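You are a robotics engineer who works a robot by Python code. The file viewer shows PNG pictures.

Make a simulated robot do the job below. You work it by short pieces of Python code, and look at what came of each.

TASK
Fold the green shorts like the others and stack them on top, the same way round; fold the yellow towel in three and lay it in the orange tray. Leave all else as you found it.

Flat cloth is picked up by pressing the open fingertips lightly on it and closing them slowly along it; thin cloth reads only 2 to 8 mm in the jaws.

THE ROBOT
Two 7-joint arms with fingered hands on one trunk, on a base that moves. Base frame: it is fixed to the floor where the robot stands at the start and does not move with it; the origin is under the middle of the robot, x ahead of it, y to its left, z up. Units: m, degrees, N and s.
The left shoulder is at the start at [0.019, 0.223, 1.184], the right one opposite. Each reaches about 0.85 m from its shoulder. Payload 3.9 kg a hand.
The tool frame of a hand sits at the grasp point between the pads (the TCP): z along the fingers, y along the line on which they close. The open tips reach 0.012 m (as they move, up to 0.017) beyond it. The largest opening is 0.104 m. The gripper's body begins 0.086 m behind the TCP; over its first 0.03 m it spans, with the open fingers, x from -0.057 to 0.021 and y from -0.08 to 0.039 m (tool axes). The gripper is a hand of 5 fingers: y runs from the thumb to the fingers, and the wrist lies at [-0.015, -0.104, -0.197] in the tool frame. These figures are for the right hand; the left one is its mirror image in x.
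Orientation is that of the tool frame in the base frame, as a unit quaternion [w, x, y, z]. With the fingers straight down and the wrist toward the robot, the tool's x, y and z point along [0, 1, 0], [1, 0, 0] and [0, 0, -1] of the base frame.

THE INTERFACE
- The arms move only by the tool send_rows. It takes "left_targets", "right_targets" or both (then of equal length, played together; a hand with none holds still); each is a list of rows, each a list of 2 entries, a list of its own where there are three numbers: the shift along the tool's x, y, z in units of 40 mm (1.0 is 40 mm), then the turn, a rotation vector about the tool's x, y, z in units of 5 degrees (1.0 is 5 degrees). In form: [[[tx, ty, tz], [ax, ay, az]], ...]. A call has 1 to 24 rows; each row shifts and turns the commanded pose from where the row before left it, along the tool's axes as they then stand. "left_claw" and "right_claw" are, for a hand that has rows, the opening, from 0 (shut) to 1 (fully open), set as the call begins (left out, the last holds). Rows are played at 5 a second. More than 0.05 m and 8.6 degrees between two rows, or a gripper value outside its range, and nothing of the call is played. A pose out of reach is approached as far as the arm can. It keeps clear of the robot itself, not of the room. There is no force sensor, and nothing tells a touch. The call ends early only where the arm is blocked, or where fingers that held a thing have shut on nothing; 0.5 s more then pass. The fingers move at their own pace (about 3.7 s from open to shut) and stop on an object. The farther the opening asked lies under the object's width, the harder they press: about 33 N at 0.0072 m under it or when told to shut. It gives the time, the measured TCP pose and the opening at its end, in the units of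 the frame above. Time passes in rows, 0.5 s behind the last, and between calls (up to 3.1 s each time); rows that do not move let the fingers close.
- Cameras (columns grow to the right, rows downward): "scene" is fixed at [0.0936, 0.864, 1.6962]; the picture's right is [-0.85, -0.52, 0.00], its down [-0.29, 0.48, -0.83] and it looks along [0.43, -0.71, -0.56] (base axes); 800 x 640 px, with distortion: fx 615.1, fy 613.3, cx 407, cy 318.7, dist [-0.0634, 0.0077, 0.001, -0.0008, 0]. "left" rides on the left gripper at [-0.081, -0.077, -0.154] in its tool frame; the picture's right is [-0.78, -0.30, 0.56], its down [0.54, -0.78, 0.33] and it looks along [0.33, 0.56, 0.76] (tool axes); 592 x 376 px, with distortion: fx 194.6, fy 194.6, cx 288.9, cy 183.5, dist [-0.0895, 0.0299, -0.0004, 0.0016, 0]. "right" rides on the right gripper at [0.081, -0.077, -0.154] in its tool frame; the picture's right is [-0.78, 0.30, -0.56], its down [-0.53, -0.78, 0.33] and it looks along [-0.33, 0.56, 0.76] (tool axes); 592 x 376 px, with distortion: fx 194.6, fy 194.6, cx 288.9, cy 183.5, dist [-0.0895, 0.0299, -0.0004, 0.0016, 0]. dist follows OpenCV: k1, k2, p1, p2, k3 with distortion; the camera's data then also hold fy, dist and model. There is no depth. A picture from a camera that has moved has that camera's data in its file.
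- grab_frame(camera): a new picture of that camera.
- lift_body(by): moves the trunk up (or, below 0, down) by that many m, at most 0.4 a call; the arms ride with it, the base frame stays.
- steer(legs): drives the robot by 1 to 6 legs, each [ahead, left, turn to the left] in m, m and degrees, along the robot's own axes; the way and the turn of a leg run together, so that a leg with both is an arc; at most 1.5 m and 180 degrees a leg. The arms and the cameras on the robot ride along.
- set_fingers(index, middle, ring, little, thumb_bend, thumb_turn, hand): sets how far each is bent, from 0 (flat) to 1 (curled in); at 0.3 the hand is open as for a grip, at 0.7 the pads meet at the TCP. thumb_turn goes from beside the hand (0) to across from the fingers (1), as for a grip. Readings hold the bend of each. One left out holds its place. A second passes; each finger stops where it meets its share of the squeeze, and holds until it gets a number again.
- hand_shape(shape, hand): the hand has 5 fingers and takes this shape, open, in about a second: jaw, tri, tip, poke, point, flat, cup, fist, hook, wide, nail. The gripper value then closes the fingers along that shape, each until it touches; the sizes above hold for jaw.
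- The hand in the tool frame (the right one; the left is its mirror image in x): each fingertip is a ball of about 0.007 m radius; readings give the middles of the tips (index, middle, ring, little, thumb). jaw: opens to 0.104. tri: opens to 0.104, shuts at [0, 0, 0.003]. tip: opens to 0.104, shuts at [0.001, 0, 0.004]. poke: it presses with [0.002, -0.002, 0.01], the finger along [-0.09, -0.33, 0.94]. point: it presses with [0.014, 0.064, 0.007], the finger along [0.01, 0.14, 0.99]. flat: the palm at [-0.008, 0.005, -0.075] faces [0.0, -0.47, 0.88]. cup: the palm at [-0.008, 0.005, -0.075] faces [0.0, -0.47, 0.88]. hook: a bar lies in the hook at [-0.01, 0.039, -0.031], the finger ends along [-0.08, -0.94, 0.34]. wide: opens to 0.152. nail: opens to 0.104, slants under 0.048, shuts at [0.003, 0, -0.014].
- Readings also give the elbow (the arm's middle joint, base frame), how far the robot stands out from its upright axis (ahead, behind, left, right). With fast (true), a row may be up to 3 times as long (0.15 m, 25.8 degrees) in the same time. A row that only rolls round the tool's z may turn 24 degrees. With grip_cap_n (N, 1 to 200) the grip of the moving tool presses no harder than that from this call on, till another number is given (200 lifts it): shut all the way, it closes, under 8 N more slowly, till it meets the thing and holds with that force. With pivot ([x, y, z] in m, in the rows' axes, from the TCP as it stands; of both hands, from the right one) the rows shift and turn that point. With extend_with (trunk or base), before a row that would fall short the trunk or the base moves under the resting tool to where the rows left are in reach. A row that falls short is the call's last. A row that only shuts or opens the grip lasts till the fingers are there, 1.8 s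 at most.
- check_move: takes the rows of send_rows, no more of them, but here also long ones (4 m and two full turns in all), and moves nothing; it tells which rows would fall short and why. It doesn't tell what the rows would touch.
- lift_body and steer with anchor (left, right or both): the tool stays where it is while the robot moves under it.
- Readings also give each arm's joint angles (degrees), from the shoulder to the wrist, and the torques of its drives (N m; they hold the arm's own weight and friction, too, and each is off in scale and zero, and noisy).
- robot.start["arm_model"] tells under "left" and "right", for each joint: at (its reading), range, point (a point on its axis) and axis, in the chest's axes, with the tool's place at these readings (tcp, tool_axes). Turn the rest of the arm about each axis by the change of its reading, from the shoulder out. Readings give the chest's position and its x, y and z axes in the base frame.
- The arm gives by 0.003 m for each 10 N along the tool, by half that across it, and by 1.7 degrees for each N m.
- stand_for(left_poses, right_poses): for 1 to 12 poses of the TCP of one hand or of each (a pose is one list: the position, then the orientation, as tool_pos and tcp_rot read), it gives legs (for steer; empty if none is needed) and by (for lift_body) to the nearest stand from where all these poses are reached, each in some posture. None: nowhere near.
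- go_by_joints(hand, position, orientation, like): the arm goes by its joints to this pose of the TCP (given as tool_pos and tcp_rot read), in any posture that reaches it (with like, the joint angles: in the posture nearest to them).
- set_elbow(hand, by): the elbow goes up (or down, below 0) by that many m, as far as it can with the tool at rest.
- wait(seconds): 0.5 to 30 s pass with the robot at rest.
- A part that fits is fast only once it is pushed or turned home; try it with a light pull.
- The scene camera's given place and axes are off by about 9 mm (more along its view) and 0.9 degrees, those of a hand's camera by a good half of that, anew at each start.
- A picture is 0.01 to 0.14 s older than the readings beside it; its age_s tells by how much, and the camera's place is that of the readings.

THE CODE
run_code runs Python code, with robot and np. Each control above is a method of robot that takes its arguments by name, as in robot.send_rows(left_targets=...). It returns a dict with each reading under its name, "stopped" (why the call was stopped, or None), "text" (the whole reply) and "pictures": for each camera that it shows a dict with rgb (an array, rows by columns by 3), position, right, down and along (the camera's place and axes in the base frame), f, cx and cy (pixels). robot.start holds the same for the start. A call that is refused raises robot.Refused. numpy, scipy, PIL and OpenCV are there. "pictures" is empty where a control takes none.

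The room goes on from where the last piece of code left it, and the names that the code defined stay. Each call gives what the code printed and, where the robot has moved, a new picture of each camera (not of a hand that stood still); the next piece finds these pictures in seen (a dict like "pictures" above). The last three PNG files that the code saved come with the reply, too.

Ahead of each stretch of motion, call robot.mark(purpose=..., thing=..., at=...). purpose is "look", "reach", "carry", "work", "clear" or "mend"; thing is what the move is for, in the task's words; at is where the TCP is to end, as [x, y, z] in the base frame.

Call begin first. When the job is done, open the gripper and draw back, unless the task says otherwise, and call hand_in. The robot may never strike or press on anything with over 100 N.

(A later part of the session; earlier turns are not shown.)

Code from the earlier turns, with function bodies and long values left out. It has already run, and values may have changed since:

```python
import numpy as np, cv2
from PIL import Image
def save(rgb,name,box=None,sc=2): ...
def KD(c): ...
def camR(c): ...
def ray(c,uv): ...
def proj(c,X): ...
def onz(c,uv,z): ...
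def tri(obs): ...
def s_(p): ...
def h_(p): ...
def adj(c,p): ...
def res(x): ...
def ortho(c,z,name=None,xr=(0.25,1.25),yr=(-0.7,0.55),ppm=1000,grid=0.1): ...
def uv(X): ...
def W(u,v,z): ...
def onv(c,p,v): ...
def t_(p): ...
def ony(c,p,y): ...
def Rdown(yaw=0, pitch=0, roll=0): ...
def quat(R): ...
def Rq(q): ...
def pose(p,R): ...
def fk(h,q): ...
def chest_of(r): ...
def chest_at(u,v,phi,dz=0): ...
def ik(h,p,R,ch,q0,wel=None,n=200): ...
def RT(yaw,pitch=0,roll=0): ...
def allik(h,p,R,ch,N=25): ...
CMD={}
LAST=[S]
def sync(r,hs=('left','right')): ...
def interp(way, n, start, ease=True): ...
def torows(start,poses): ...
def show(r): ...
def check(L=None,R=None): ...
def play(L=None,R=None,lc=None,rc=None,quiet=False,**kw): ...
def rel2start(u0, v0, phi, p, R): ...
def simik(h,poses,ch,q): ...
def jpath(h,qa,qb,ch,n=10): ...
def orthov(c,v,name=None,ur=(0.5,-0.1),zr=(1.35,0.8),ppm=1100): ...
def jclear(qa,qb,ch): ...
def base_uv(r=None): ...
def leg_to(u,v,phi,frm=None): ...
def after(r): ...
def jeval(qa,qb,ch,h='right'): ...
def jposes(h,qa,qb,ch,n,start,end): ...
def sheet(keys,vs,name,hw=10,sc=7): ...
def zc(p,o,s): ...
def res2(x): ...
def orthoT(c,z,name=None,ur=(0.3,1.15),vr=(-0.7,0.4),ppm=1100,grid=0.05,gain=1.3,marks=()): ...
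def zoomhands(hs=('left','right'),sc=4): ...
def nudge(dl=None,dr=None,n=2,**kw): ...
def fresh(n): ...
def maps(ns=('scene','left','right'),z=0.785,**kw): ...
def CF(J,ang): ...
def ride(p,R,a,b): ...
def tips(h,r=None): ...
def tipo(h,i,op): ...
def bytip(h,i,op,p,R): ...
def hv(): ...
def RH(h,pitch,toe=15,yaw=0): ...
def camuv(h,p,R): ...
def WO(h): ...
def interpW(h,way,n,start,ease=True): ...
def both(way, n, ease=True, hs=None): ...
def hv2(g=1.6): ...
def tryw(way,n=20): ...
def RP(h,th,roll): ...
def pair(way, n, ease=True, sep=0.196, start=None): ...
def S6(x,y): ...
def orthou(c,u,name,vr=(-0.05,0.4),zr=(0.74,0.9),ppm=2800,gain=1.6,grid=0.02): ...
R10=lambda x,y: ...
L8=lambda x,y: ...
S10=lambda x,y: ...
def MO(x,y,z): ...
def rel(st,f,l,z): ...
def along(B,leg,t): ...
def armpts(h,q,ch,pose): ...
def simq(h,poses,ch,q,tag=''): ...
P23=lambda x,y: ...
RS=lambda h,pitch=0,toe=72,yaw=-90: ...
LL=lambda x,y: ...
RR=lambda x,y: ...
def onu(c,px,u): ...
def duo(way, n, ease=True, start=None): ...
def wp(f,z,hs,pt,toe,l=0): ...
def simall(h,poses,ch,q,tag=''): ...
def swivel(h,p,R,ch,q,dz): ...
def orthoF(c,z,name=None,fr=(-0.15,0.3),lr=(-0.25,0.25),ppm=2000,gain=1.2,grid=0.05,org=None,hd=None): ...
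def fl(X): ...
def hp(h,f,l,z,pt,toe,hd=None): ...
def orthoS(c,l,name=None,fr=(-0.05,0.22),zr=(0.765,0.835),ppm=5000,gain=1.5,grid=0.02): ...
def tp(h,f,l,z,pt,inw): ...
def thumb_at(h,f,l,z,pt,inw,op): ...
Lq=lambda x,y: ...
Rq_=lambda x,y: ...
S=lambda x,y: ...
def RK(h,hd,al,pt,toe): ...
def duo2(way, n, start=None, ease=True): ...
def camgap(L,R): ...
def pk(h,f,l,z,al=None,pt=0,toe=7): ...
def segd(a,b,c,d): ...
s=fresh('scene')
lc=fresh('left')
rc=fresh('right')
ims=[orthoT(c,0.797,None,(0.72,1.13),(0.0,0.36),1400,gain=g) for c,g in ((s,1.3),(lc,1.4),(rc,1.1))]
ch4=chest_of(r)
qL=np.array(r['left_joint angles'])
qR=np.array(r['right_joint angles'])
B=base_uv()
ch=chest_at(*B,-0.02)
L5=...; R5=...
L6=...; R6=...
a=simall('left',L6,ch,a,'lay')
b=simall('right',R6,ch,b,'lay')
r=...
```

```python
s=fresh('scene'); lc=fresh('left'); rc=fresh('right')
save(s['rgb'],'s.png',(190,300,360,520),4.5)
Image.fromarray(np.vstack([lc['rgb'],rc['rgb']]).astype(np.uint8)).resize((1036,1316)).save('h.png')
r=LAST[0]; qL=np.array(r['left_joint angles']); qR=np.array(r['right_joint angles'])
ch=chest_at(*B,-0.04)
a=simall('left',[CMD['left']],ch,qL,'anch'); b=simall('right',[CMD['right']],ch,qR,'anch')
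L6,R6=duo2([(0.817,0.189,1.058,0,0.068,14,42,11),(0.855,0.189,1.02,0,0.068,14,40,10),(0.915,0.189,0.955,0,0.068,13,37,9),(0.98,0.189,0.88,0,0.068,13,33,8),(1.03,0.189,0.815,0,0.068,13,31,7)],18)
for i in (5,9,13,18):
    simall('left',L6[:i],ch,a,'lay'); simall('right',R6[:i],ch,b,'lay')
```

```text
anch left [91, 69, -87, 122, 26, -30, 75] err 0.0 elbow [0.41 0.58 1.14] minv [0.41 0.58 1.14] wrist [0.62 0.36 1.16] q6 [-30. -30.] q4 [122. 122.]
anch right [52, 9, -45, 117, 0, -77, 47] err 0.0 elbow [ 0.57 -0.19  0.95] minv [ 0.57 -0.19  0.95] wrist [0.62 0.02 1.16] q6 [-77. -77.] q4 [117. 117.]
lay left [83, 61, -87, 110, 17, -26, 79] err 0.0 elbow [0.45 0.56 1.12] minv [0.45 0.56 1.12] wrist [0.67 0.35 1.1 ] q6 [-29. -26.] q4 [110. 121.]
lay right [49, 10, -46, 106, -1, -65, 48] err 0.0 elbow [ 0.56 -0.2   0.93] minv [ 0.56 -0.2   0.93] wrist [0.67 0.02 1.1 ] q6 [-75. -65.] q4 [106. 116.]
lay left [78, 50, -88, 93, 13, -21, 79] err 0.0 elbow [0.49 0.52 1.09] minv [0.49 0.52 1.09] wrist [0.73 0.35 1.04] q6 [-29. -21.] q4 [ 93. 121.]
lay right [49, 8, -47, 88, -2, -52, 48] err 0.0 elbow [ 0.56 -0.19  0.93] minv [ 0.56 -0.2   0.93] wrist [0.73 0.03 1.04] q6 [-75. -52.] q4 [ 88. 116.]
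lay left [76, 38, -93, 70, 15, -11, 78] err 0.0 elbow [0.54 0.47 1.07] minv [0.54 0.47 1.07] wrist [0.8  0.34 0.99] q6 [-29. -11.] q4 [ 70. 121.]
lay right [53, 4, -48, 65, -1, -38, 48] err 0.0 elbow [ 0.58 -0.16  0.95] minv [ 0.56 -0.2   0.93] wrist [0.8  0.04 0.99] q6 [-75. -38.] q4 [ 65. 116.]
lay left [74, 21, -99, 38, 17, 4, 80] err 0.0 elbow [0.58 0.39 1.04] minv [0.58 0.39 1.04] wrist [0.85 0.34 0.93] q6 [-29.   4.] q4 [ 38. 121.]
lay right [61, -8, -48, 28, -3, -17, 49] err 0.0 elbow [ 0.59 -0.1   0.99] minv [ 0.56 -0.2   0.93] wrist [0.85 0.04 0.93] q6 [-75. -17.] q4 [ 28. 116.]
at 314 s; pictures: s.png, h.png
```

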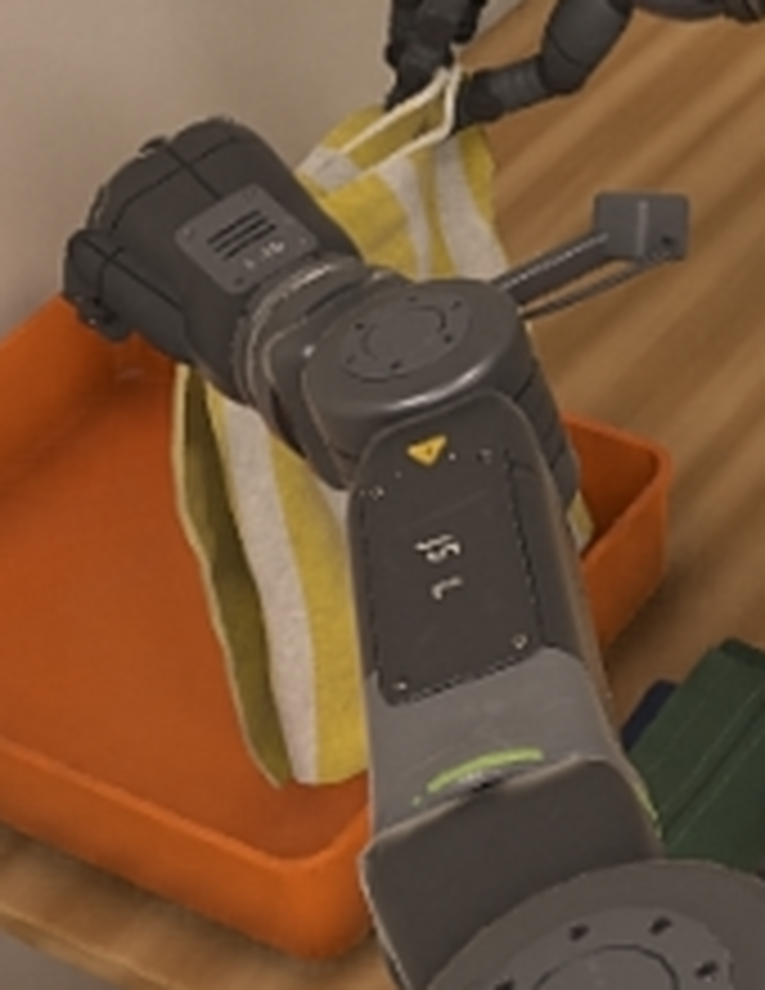

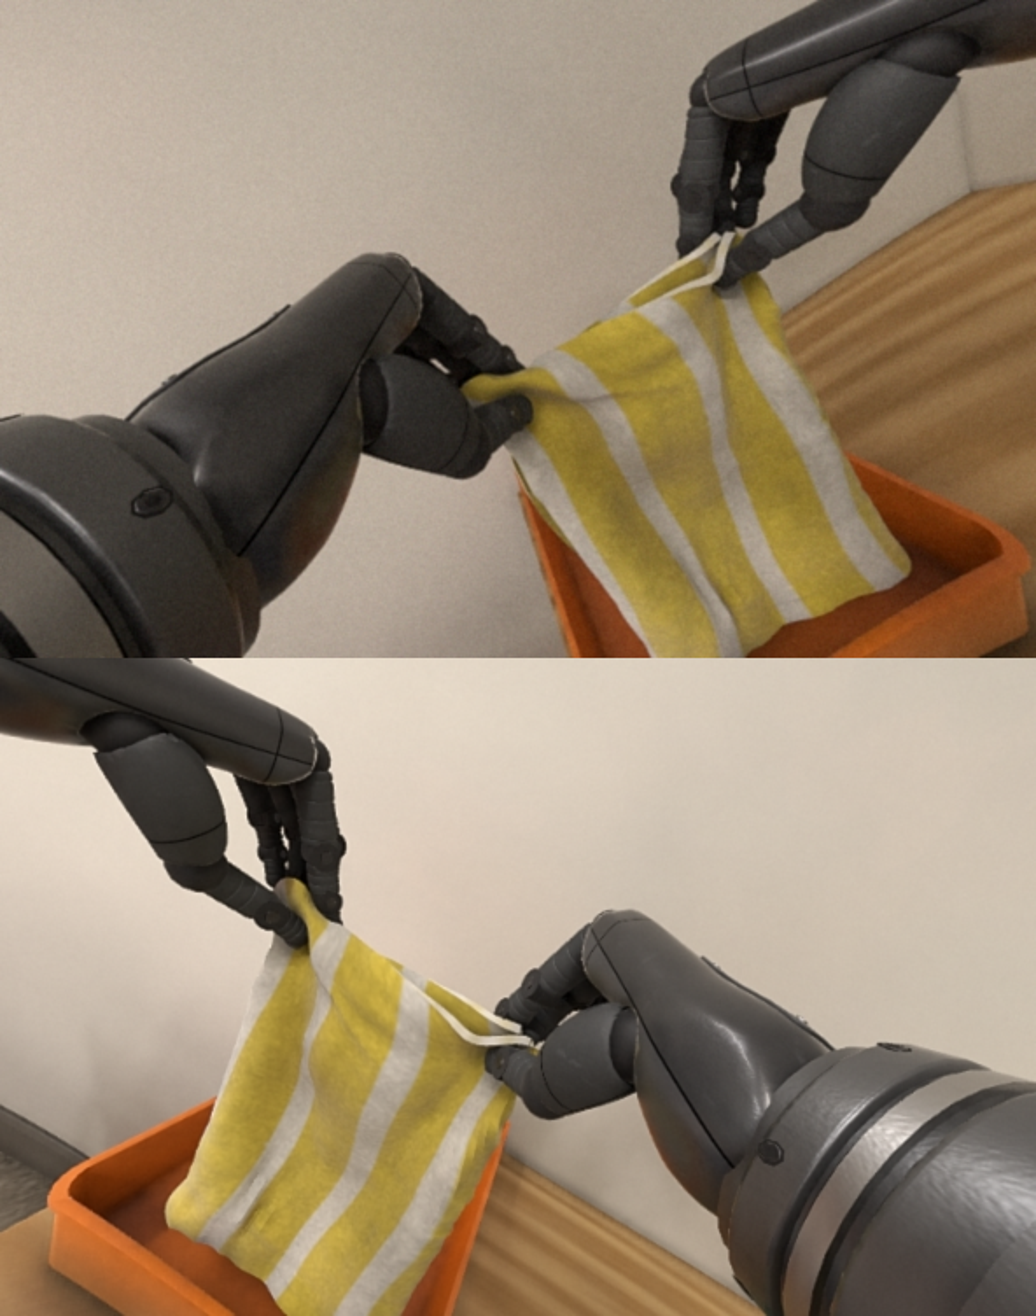

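```python
X,e=tri([(s,(190+315/4.5,300+782/4.5)),(rc,(178/1.75,(1230-658)/1.75))]); print('left low',uv(X),e)
X,e=tri([(lc,(812/1.75,618/1.75)),(rc,(290/1.75,(1290-658)/1.75))]); print('stripe3?',uv(X),e)
for z in (0.81,0.82,0.83): print(z,uv(onz(lc,(910/1.75,572/1.75),z)),uv(onz(s,(190+282/4.5,300+787/4.5),z)),uv(onz(rc,(170/1.75,(1225-658)/1.75),z)))
r=after(robot.lift_body(by=-0.10,anchor='both'))
```

```text
left low [0.7957 0.2604 0.8127] [0.0072, 0.0072]
stripe3? [0.7879 0.1605 0.8162] [0.0064, 0.0064]
0.81 [0.7765 0.086  0.81  ] [0.8173 0.2661 0.81  ] [0.789  0.2662 0.81  ]
0.82 [0.7724 0.0907 0.82  ] [0.8102 0.2727 0.82  ] [0.7844 0.2622 0.82  ]
0.83 [0.7684 0.0953 0.83  ] [0.8031 0.2794 0.83  ] [0.7798 0.2582 0.83  ]
t 316.5 base [0.2727, 0.0799, 9.3] chest [0.2635, 0.0787, 1.144]
left uvz [0.8045, 0.2567, 1.0863] err mm [0.0, 0.0, 0.0] [0.0, 0.0, 0.0] open 0.0 elbow [0.4132 0.5802 1.149 ] 
   q [96.9, 70.3, -89.9, 124.3, 27.5, -30.6, 75.6] tq [10.33, 0.04, 7.68, -0.19, -0.43, 0.49, -0.16]
right uvz [0.8053, 0.1215, 1.0863] err mm [0.0, 0.0, 0.0] [0.0, 0.0, 0.0] open 0.0 elbow [ 0.5813 -0.193   0.944 ] 
   q [53.9, 8.1, -44.8, 119.1, 0.1, -79.0, 46.3] tq [15.56, -3.17, 4.24, 3.22, -0.68, 1.12, 0.11]
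base uv [0.28  0.049 3.   ] out [0.56, 0.39, 0.59, 0.33]
at 317 s; pictures: scene
```

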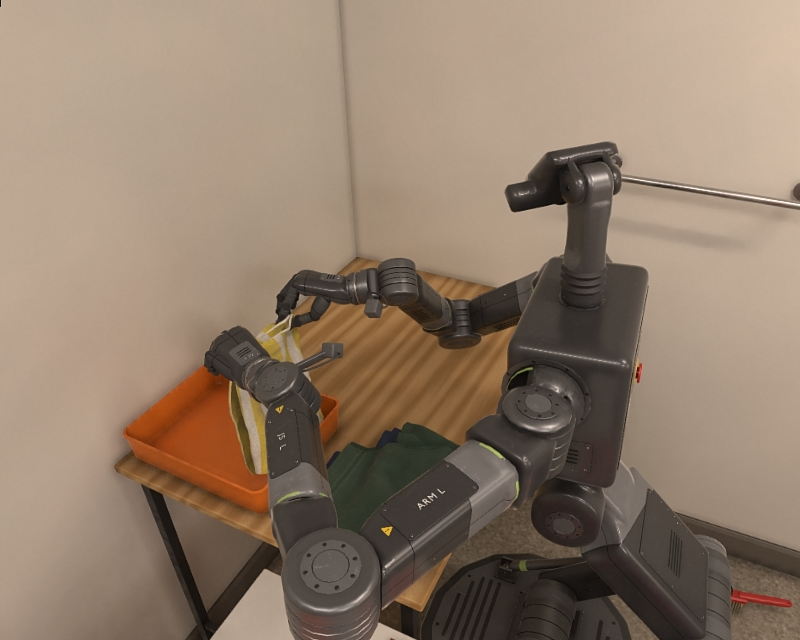

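```python
r=LAST[0]; ch4=chest_of(r); qL=np.array(r['left_joint angles']); qR=np.array(r['right_joint angles'])
L6,R6=duo2([(0.808,0.189,1.06,0,0.068,14,42,11),(0.84,0.189,1.028,0,0.068,14,41,10),(0.90,0.189,0.963,0,0.068,13,37,9),(0.965,0.189,0.89,0,0.068,13,33,8),(1.018,0.189,0.83,0,0.068,13,31,7)],18)
a=simall('left',L6,ch4,qL,'lay'); b=simall('right',R6,ch4,qR,'lay'); print(camgap(L6,R6))
robot.mark(purpose='carry',thing='yellow towel',at=[float(x) for x in W(1.04,0.257,0.81)])
if check(L6,R6):
    r=play(L6,R6)
s=fresh('scene'); lc=fresh('left'); rc=fresh('right')
ims=[orthoT(c,0.797,None,(0.72,1.13),(0.0,0.36),1400,gain=g) for c,g in ((s,1.3),(lc,1.4),(rc,1.1))]
Image.fromarray(np.hstack(ims)).save('o.png')
save(s['rgb'],'s.png',(110,330,360,520),4)
```

```text
lay left [76, 29, -96, 53, 13, -4, 81] err 0.0 elbow [0.57 0.43 1.05] minv [0.57 0.43 1.05] wrist [0.84 0.34 0.94] q6 [-31.  -4.] q4 [ 53. 124.]
lay right [58, -2, -48, 45, -2, -27, 48] err 0.0 elbow [ 0.59 -0.13  0.96] minv [ 0.56 -0.2   0.92] wrist [0.84 0.04 0.94] q6 [-77. -27.] q4 [ 45. 119.]
0.083
every row is in reach
t 320.9 base [0.2727, 0.0799, 9.3] chest [0.2649, 0.0784, 1.1453]
left uvz [1.0194, 0.2576, 0.8307] err mm [1.3, 0.7, 0.7] [-0.4, -0.5, 0.6] open 0.0 elbow [0.5705 0.429  1.048 ] 
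   q [75.1, 29.3, -93.7, 53.5, 11.3, -4.3, 81.1] tq [17.7, 2.78, 5.86, 0.19, 0.08, -0.19, -0.31]
right uvz [1.0183, 0.1204, 0.8283] err mm [0.3, -0.6, -1.7] [0.1, 0.0, -0.2] open 0.0 elbow [ 0.5963 -0.1393  0.97  ] 
   q [59.6, -0.9, -53.9, 45.4, -1.7, -27.1, 54.3] tq [19.83, -2.29, 3.31, 4.73, -0.36, 0.26, -0.03]
at 321 s; pictures: scene, right, left, o.png, s.png
```

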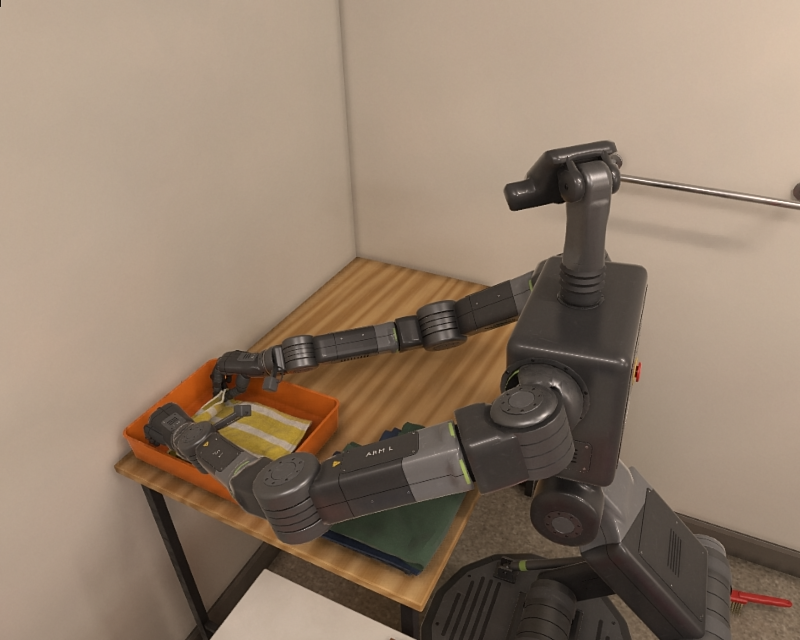

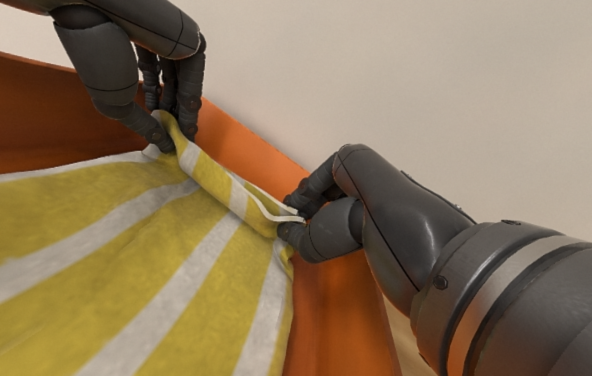

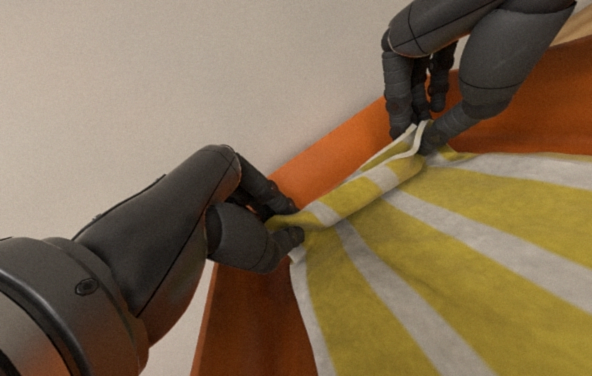

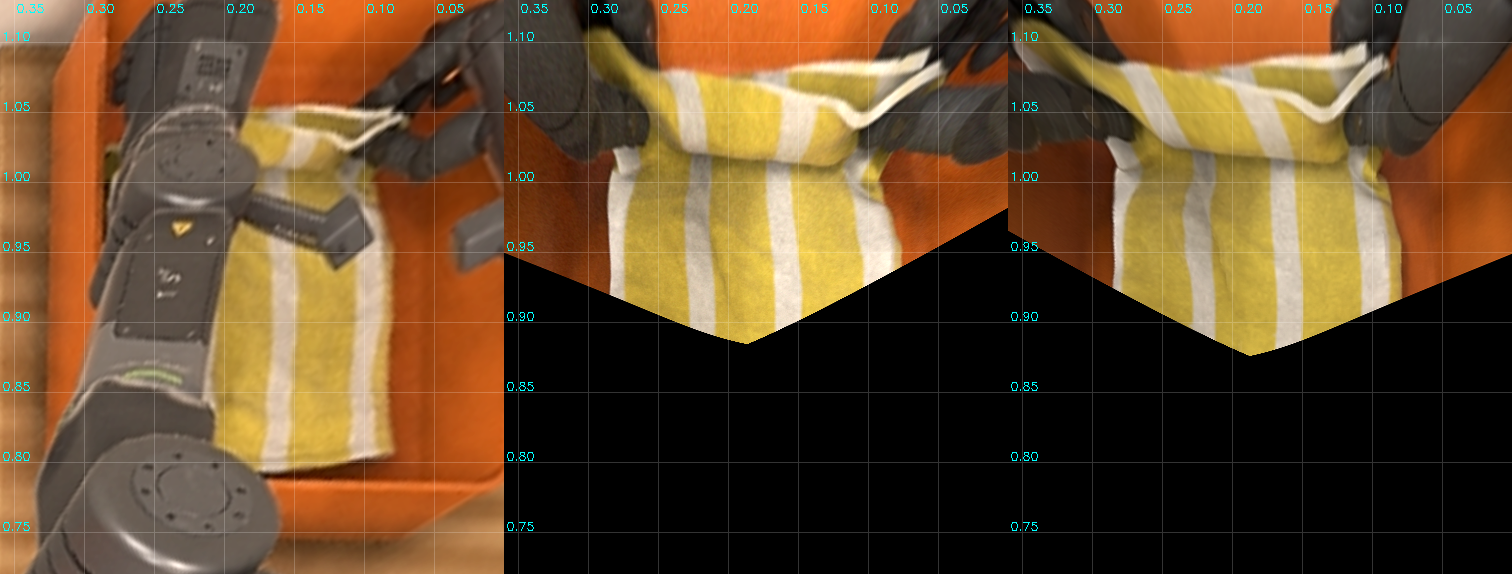

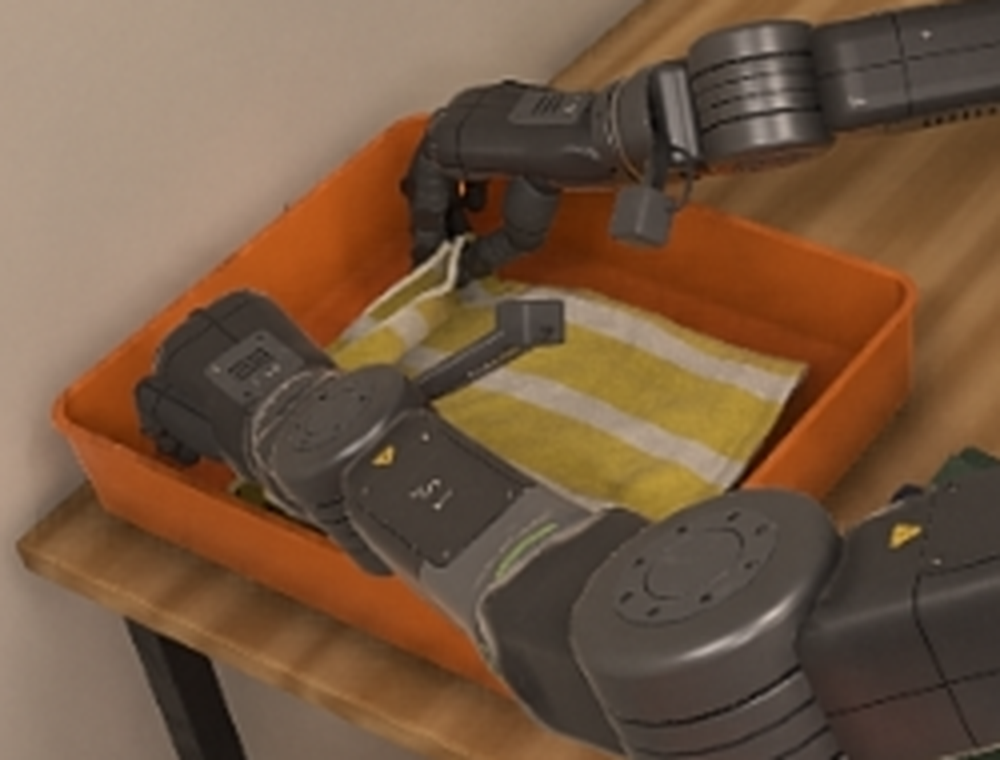

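```python
r=LAST[0]; ch4=chest_of(r); qL=np.array(r['left_joint angles']); qR=np.array(r['right_joint angles'])
L7,R7=duo2([(1.035,0.189,0.826,0,0.069,13,31,7),(1.046,0.189,0.816,0,0.07,13,31,7)],4)
a=simall('left',L7,ch4,qL,'lay'); b=simall('right',R7,ch4,qR,'lay'); print(camgap(L7,R7))
if check(L7,R7):
    r=play(L7,R7)
    for h in ('left','right'): print(h,np.round(tips(h),3))
s=fresh('scene'); lc=fresh('left'); rc=fresh('right')
ims=[orthoT(c,0.797,None,(0.72,1.13),(0.0,0.36),1400,gain=g) for c,g in ((s,1.3),(lc,1.4),(rc,1.1))]
Image.fromarray(np.hstack(ims)).save('o.png')
save(s['rgb'],'s.png',(110,330,360,520),4)
```

```text
lay left [76, 20, -100, 36, 14, 5, 84] err 0.0 elbow [0.59 0.38 1.04] minv [0.59 0.38 1.04] wrist [0.87 0.34 0.93] q6 [-2.  5.] q4 [36. 50.]
lay right [66, -8, -54, 24, 0, -15, 54] err 0.0 elbow [ 0.61 -0.1   1.  ] minv [ 0.6  -0.13  0.98] wrist [0.87 0.04 0.93] q6 [-25. -15.] q4 [24. 42.]
0.084
every row is in reach
t 322.3 base [0.2727, 0.0799, 9.3] chest [0.2647, 0.0783, 1.1454]
left uvz [1.0478, 0.2586, 0.8167] err mm [1.8, -0.2, 0.7] [-0.4, -0.5, 0.6] open 0.0 elbow [0.5904 0.3815 1.043 ] 
   q [75.5, 20.3, -98.2, 35.3, 13.7, 5.2, 82.9] tq [18.72, 3.61, 4.22, -1.78, 0.25, -0.5, -0.38]
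right uvz [1.0462, 0.1196, 0.8149] err mm [0.2, 0.6, -1.1] [0.3, 0.1, -0.0] open 0.0 elbow [ 0.609  -0.0974  1.009 ] 
   q [67.1, -7.8, -60.8, 22.5, 0.5, -14.0, 60.2] tq [21.72, -1.3, 2.58, 2.7, -0.32, -0.05, -0.07]
left [[1.05  0.25  0.815]
 [1.054 0.269 0.812]
 [1.056 0.285 0.812]
 [1.055 0.3   0.823]
 [1.037 0.26  0.809]]
right [[1.049 0.128 0.813]
 [1.053 0.11  0.81 ]
 [1.055 0.093 0.812]
 [1.054 0.076 0.821]
 [1.036 0.117 0.806]]
at 322 s; pictures: scene, right, left, o.png, s.png
```

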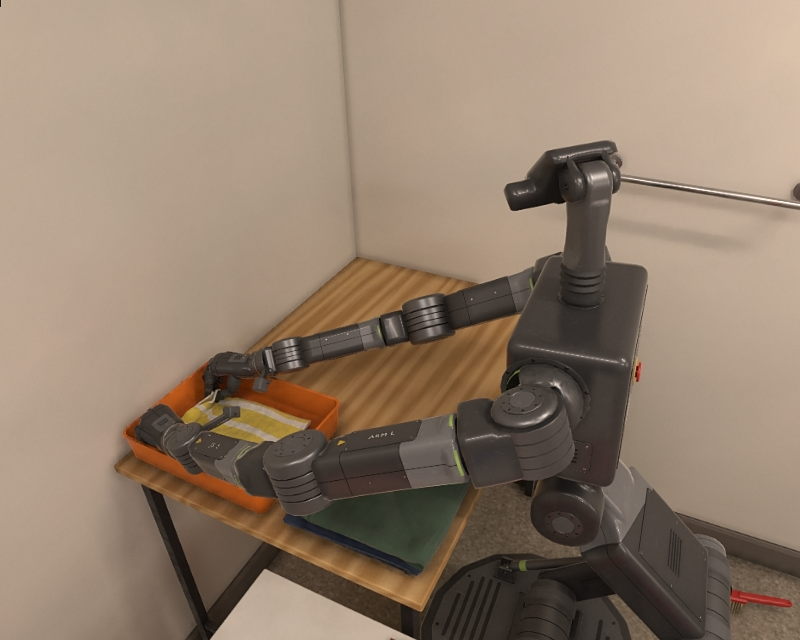

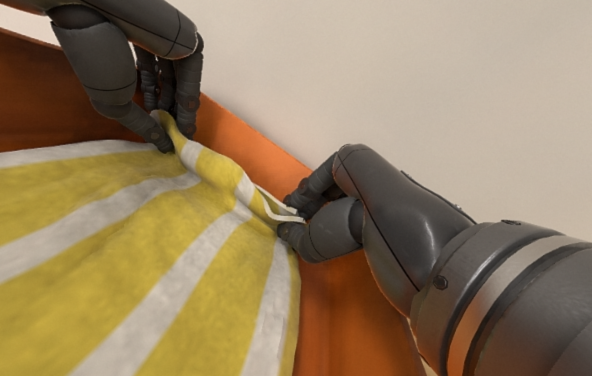

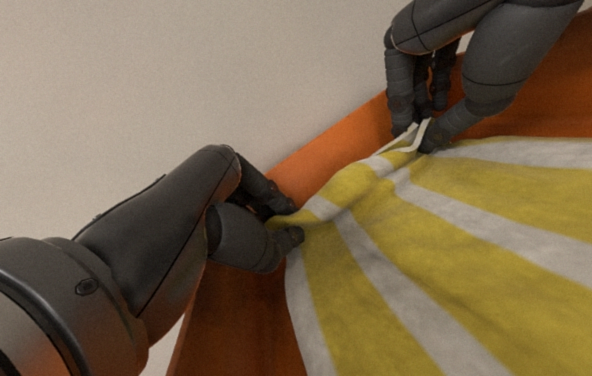

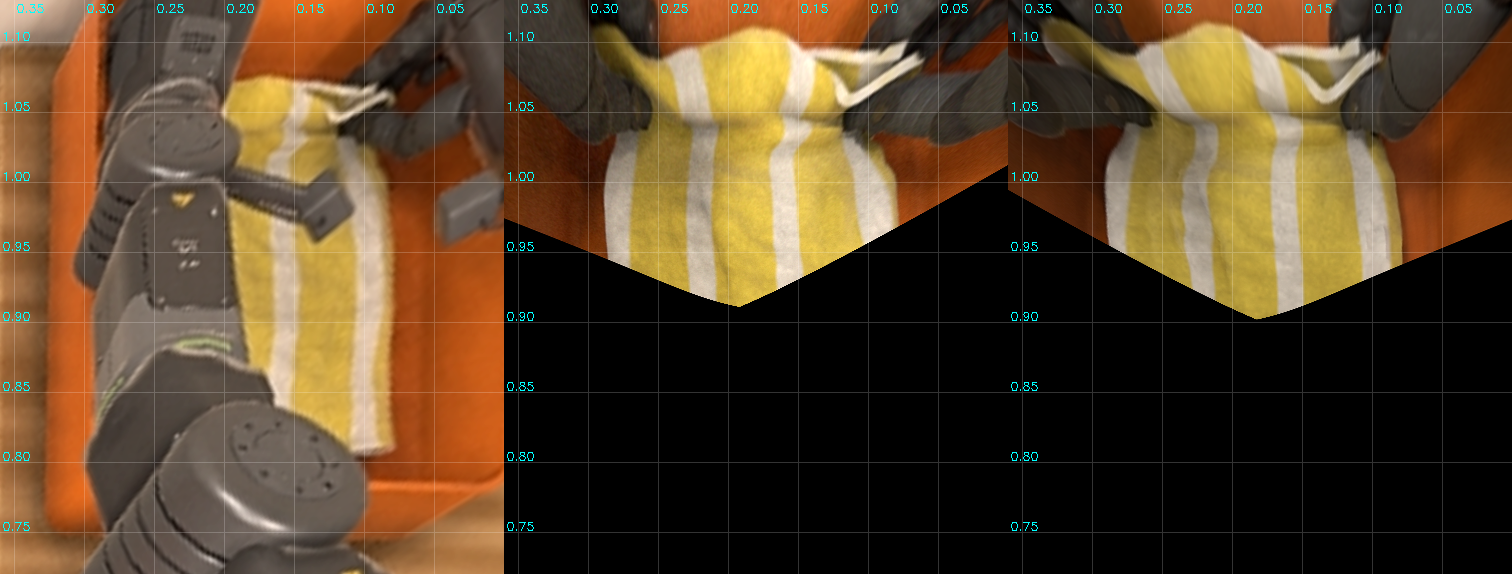

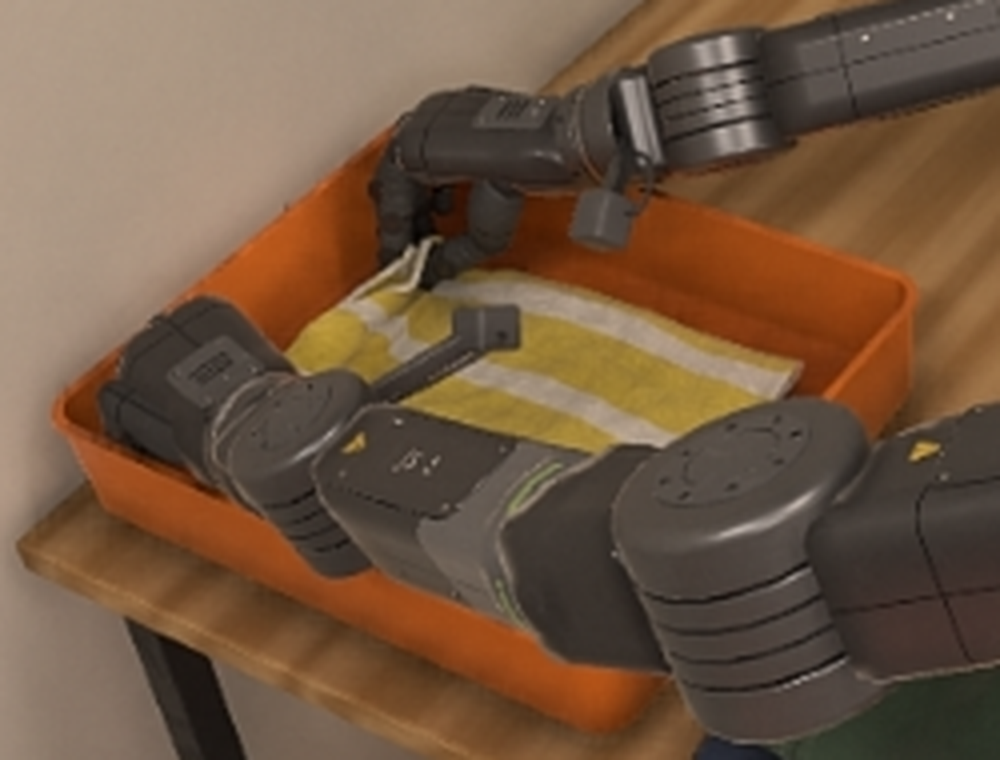

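```python
robot.mark(purpose='clear',thing='yellow towel',at=[float(x) for x in W(1.02,0.262,0.93)])
La,Ra=duo2([(1.046,0.189,0.824,0,0.07,13,31,7)],5,ease=False)
Lb,Rb=duo2([(1.043,0.189,0.865,0,0.07,13,33,7),(1.01,0.189,0.94,0,0.075,13,34,7)],7,(La[-1],Ra[-1]))
if check(La+Lb,Ra+Rb):
    r=play(La+Lb,Ra+Rb,0.27,0.27)
s=fresh('scene'); lc=fresh('left'); rc=fresh('right')
ims=[orthoT(c,0.797,None,(0.72,1.13),(0.0,0.36),1400,gain=g) for c,g in ((s,1.3),(lc,1.4),(rc,1.1))]
Image.fromarray(np.hstack(ims)).save('o.png')
save(s['rgb'],'s.png',(110,330,360,520),4)
```

```text
every row is in reach
t 325.4 base [0.2727, 0.0799, 9.3] chest [0.2654, 0.0784, 1.1445]
left uvz [1.0103, 0.2649, 0.9401] err mm [0.2, 1.0, 0.1] [-0.2, -0.4, 0.4] open 0.0295 elbow [0.5609 0.4693 1.124 ] 
   q [90.8, 37.5, -104.2, 69.6, 18.0, -10.6, 84.8] tq [18.67, 0.61, 7.24, 0.02, 0.07, 0.22, -0.22]
right uvz [1.0098, 0.1134, 0.9382] err mm [-0.1, -0.6, -1.8] [-0.0, 0.1, -0.2] open 0.029 elbow [ 0.6326 -0.2026  1.048 ] 
   q [76.0, 11.2, -77.5, 64.4, 11.2, -39.5, 71.5] tq [20.98, -1.34, 5.67, 2.63, -0.61, 0.35, 0.05]
at 325 s; pictures: scene, right, left, o.png, s.png
```

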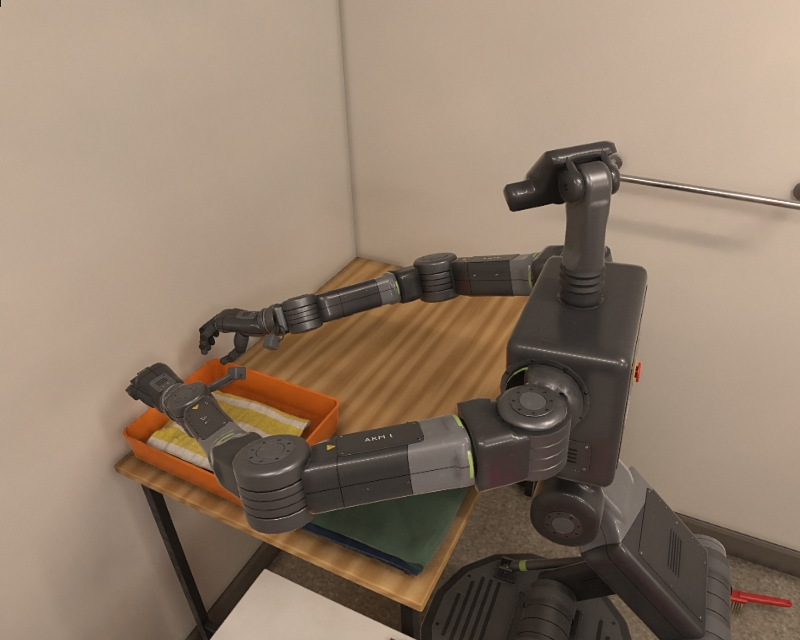

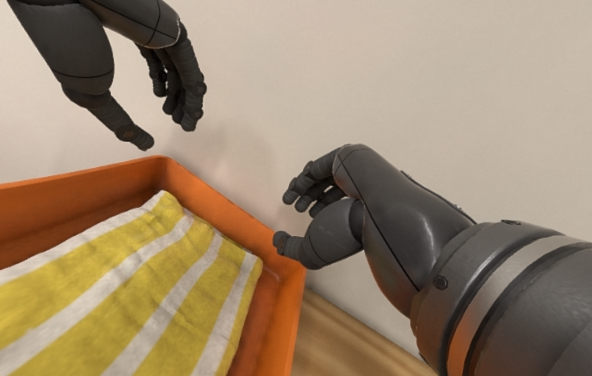

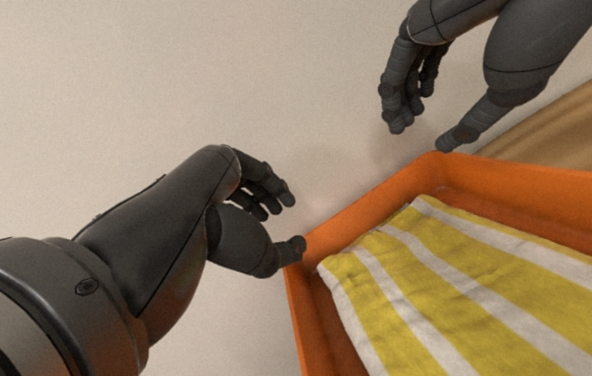

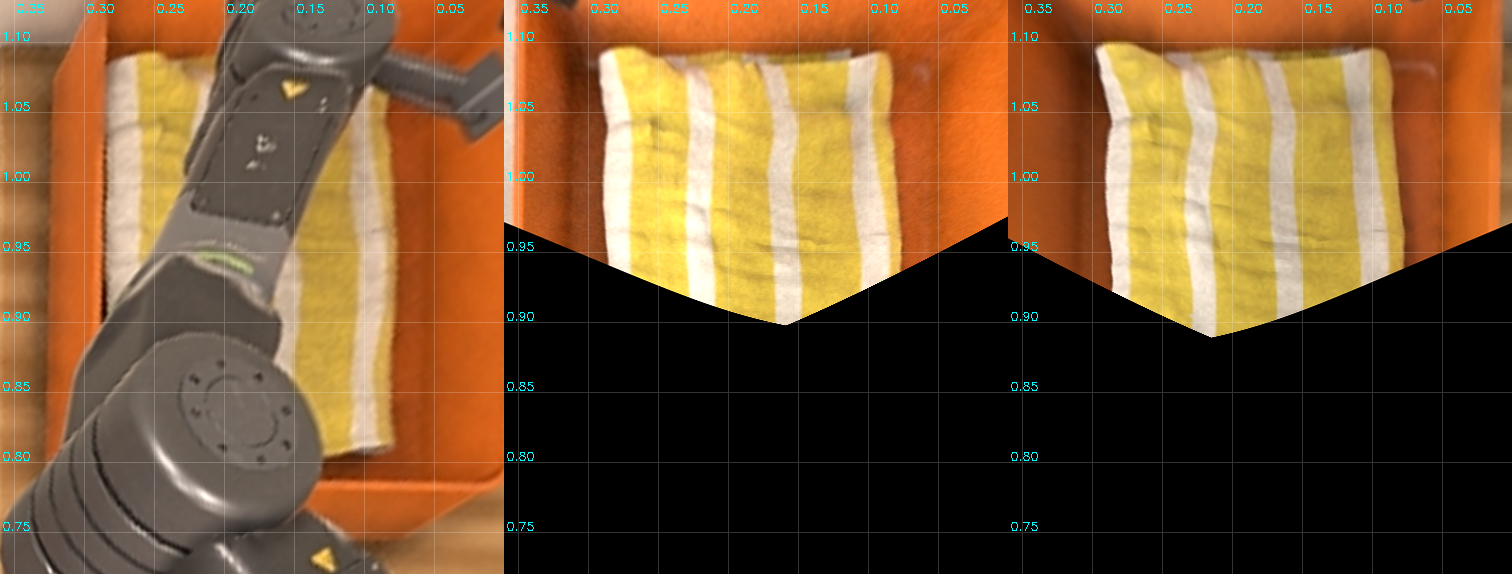

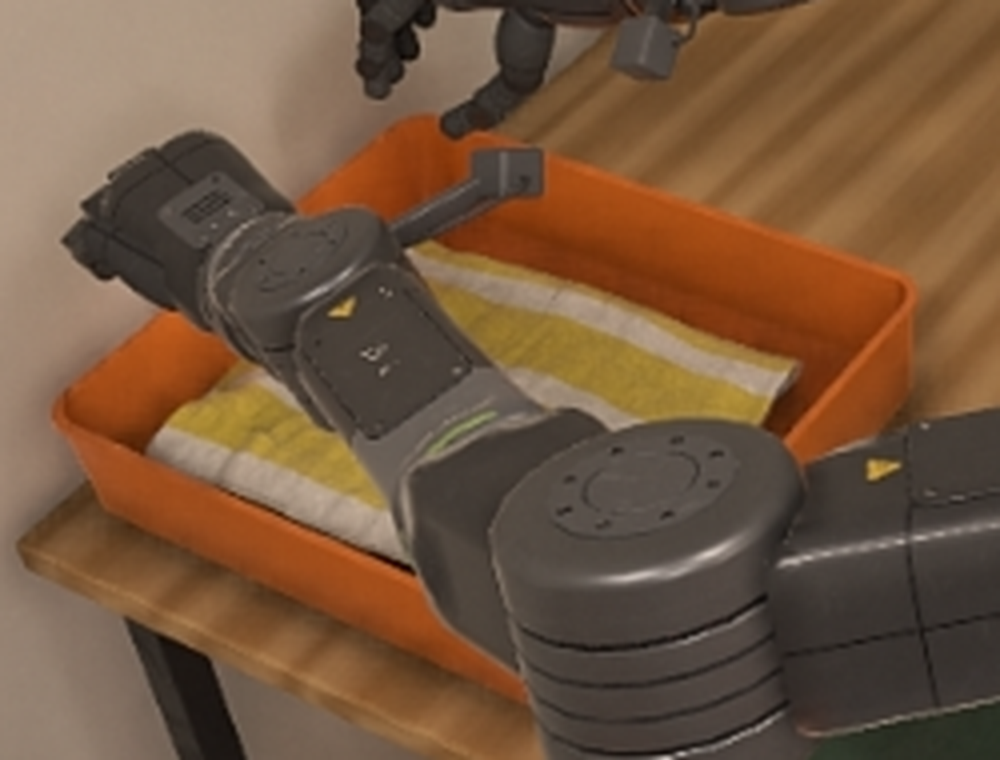

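```python
r=LAST[0]; ch4=chest_of(r); qL=np.array(r['left_joint angles']); qR=np.array(r['right_joint angles'])
L8,R8=duo2([(0.93,0.18,1.0,0,0.085,13,34,7),(0.78,0.16,1.04,0,0.11,13,32,7)],10)
a=simall('left',L8,ch4,qL,'back'); b=simall('right',R8,ch4,qR,'back'); print(camgap(L8,R8))
robot.mark(purpose='clear',thing='yellow towel',at=[float(x) for x in L8[-1][0]])
if check(L8,R8):
    r=play(L8,R8,0.8,0.8)
s=fresh('scene'); lc=fresh('left'); rc=fresh('right')
ims=[orthoT(c,0.797,None,(0.72,1.13),(0.0,0.36),1400,gain=g) for c,g in ((s,1.3),(lc,1.4),(rc,1.1))]
Image.fromarray(np.hstack(ims)).save('o.png')
save(s['rgb'],'s.png',(110,330,360,520),4)
```

```text
back left [114, 70, -111, 128, 31, -37, 78] err 0.0 elbow [0.41 0.58 1.18] minv [0.56 0.48 1.13] wrist [0.6  0.35 1.15] q6 [-37. -13.] q4 [ 75. 128.]
back right [79, 34, -73, 128, 19, -82, 78] err 0.0 elbow [ 0.6  -0.33  1.08] minv [ 0.6  -0.33  1.08] wrist [ 0.6  -0.03  1.15] q6 [-82. -43.] q4 [ 70. 128.]
0.103
every row is in reach
t 328.1 base [0.2727, 0.0799, 9.3] chest [0.2635, 0.0781, 1.1445]
left uvz [0.78, 0.2701, 1.0391] err mm [-0.1, 0.1, -0.9] [0.0, -0.3, 0.4] open 0.083 elbow [0.4061 0.5799 1.182 ] 
   q [114.8, 70.2, -112.8, 128.4, 29.2, -36.9, 79.2] tq [10.22, -3.14, 7.18, -0.5, -0.35, 0.36, -0.25]
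right uvz [0.7793, 0.0498, 1.0387] err mm [-0.7, -0.3, -1.3] [-0.2, 0.1, -0.4] open 0.085 elbow [ 0.603  -0.3251  1.078 ] 
   q [79.3, 33.6, -73.3, 127.7, 19.4, -82.3, 78.1] tq [16.2, -1.25, 5.97, 0.73, -0.8, 0.34, -0.04]
at 328 s; pictures: scene, right, left, o.png, s.png
```

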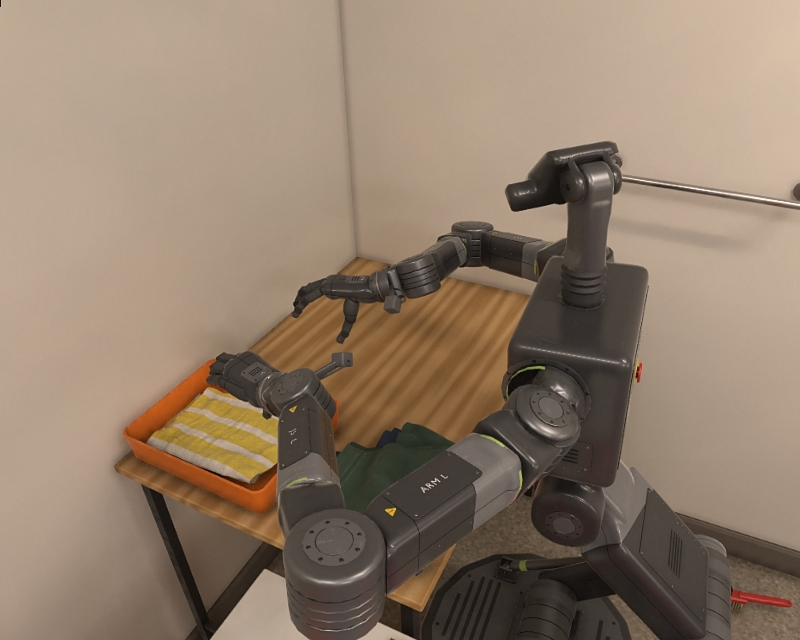

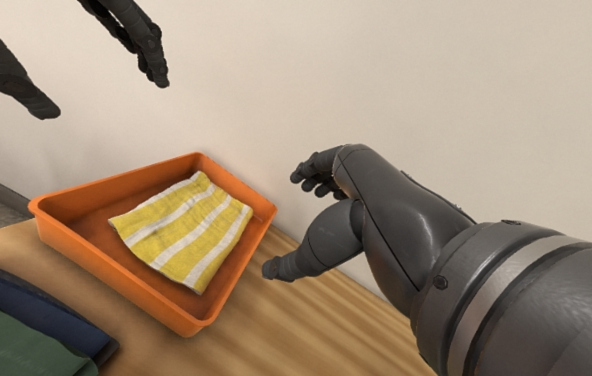

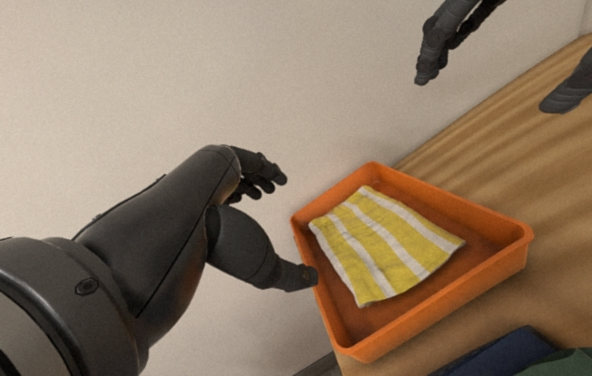

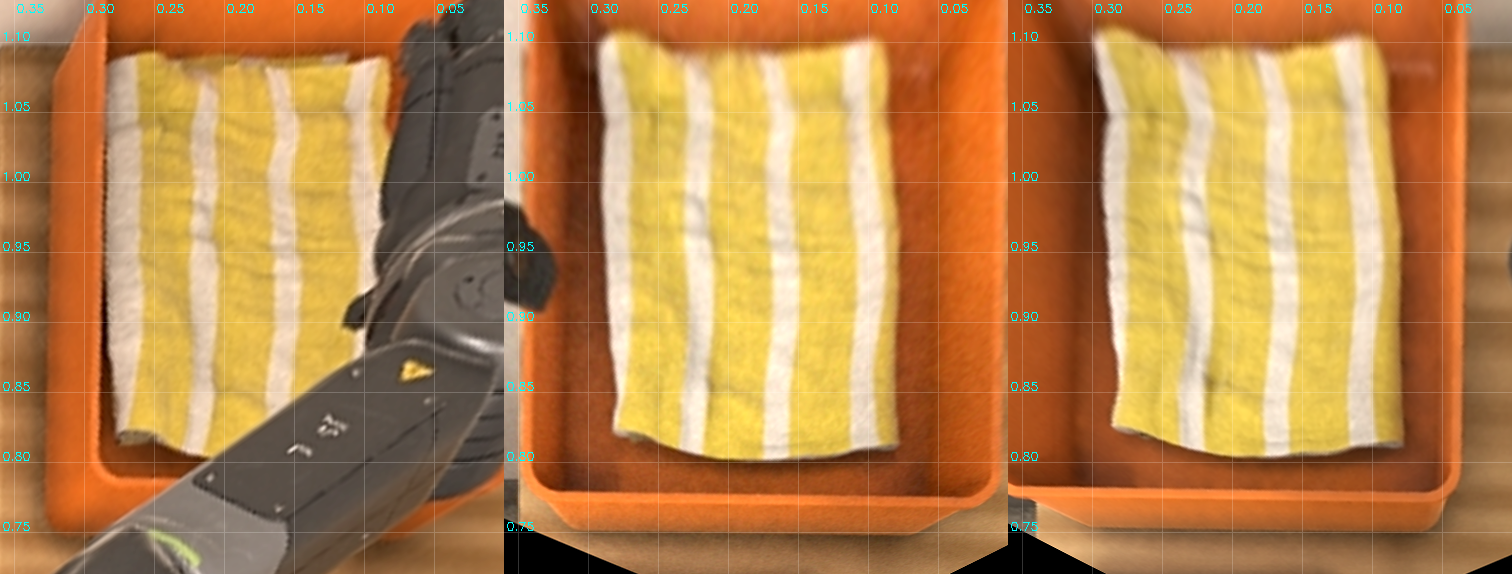

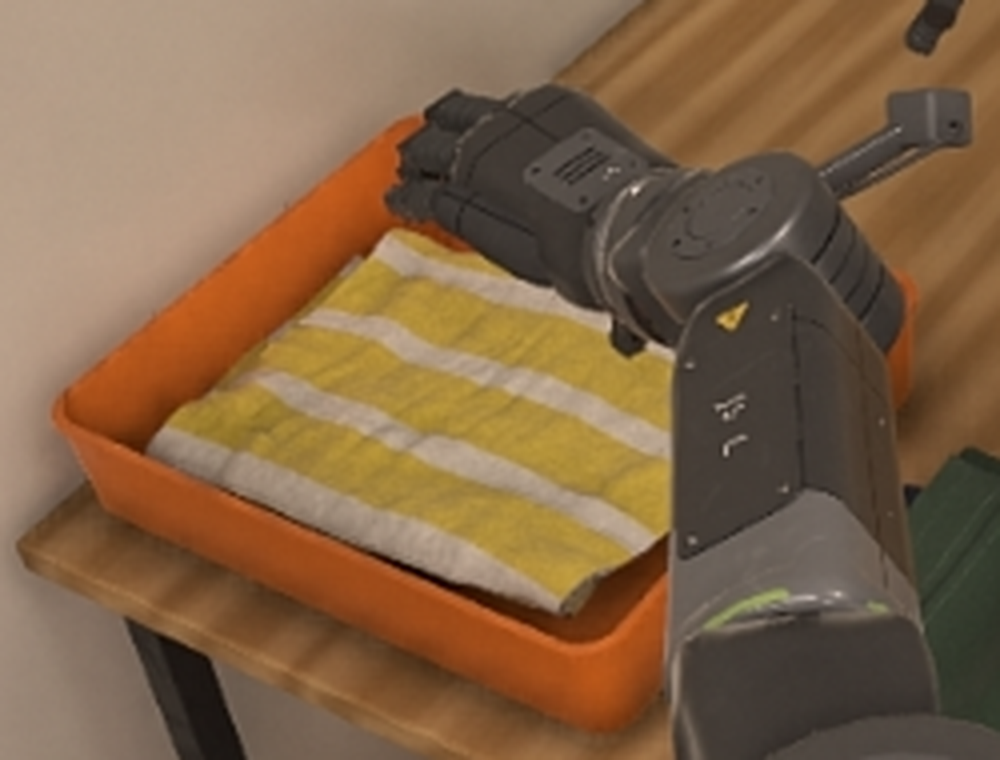

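```python
B=base_uv(); leg=[-0.22,0,0]; Bn=along(B,leg,1)
robot.mark(purpose='clear',thing='yellow towel',at=[float(x) for x in ride(*CMD['left'],B,Bn)[0]])
r=after(robot.steer(legs=[leg]))
s=fresh('scene'); lc=fresh('left'); rc=fresh('right')
ims=[orthoT(c,0.825,None,(0.38,1.13),(-0.06,0.38),1100,gain=g) for c,g in ((s,1.4),(lc,1.6),(rc,1.3))]
Image.fromarray(np.hstack(ims)).save('o.png')
save(s['rgb'],'s.png',(100,330,500,620),3)
s0=robot.start['pictures']['scene']['rgb']
Image.fromarray(np.hstack([np.asarray(s0),np.asarray(s['rgb'])]).astype(np.uint8)).save('cmp.png')
```

```text
t 330.2 base [0.0549, 0.0471, 9.0] chest [0.0428, 0.0428, 1.1445]
left uvz [0.5565, 0.2595, 1.0402] err mm [0.0, 0.0, 0.0] [0.0, 0.0, 0.0] open 0.083 elbow [0.1836 0.5693 1.182 ] 
   q [115.0, 70.3, -112.8, 128.4, 29.7, -36.8, 79.1] tq [9.2, -3.44, 7.12, -0.17, -0.48, 0.42, -0.18]
right uvz [0.5561, 0.0392, 1.0396] err mm [0.0, 0.0, 0.0] [0.0, 0.0, 0.0] open 0.085 elbow [ 0.3814 -0.3359  1.078 ] 
   q [79.3, 33.6, -73.3, 127.7, 19.4, -82.3, 78.1] tq [15.43, 0.11, 5.8, 0.38, -0.87, 0.38, 0.0]
base uv [0.06  0.041 2.7  ] out [0.57, 0.39, 0.6, 0.46]
at 330 s; pictures: scene, right, left, o.png, s.png, cmp.png
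```

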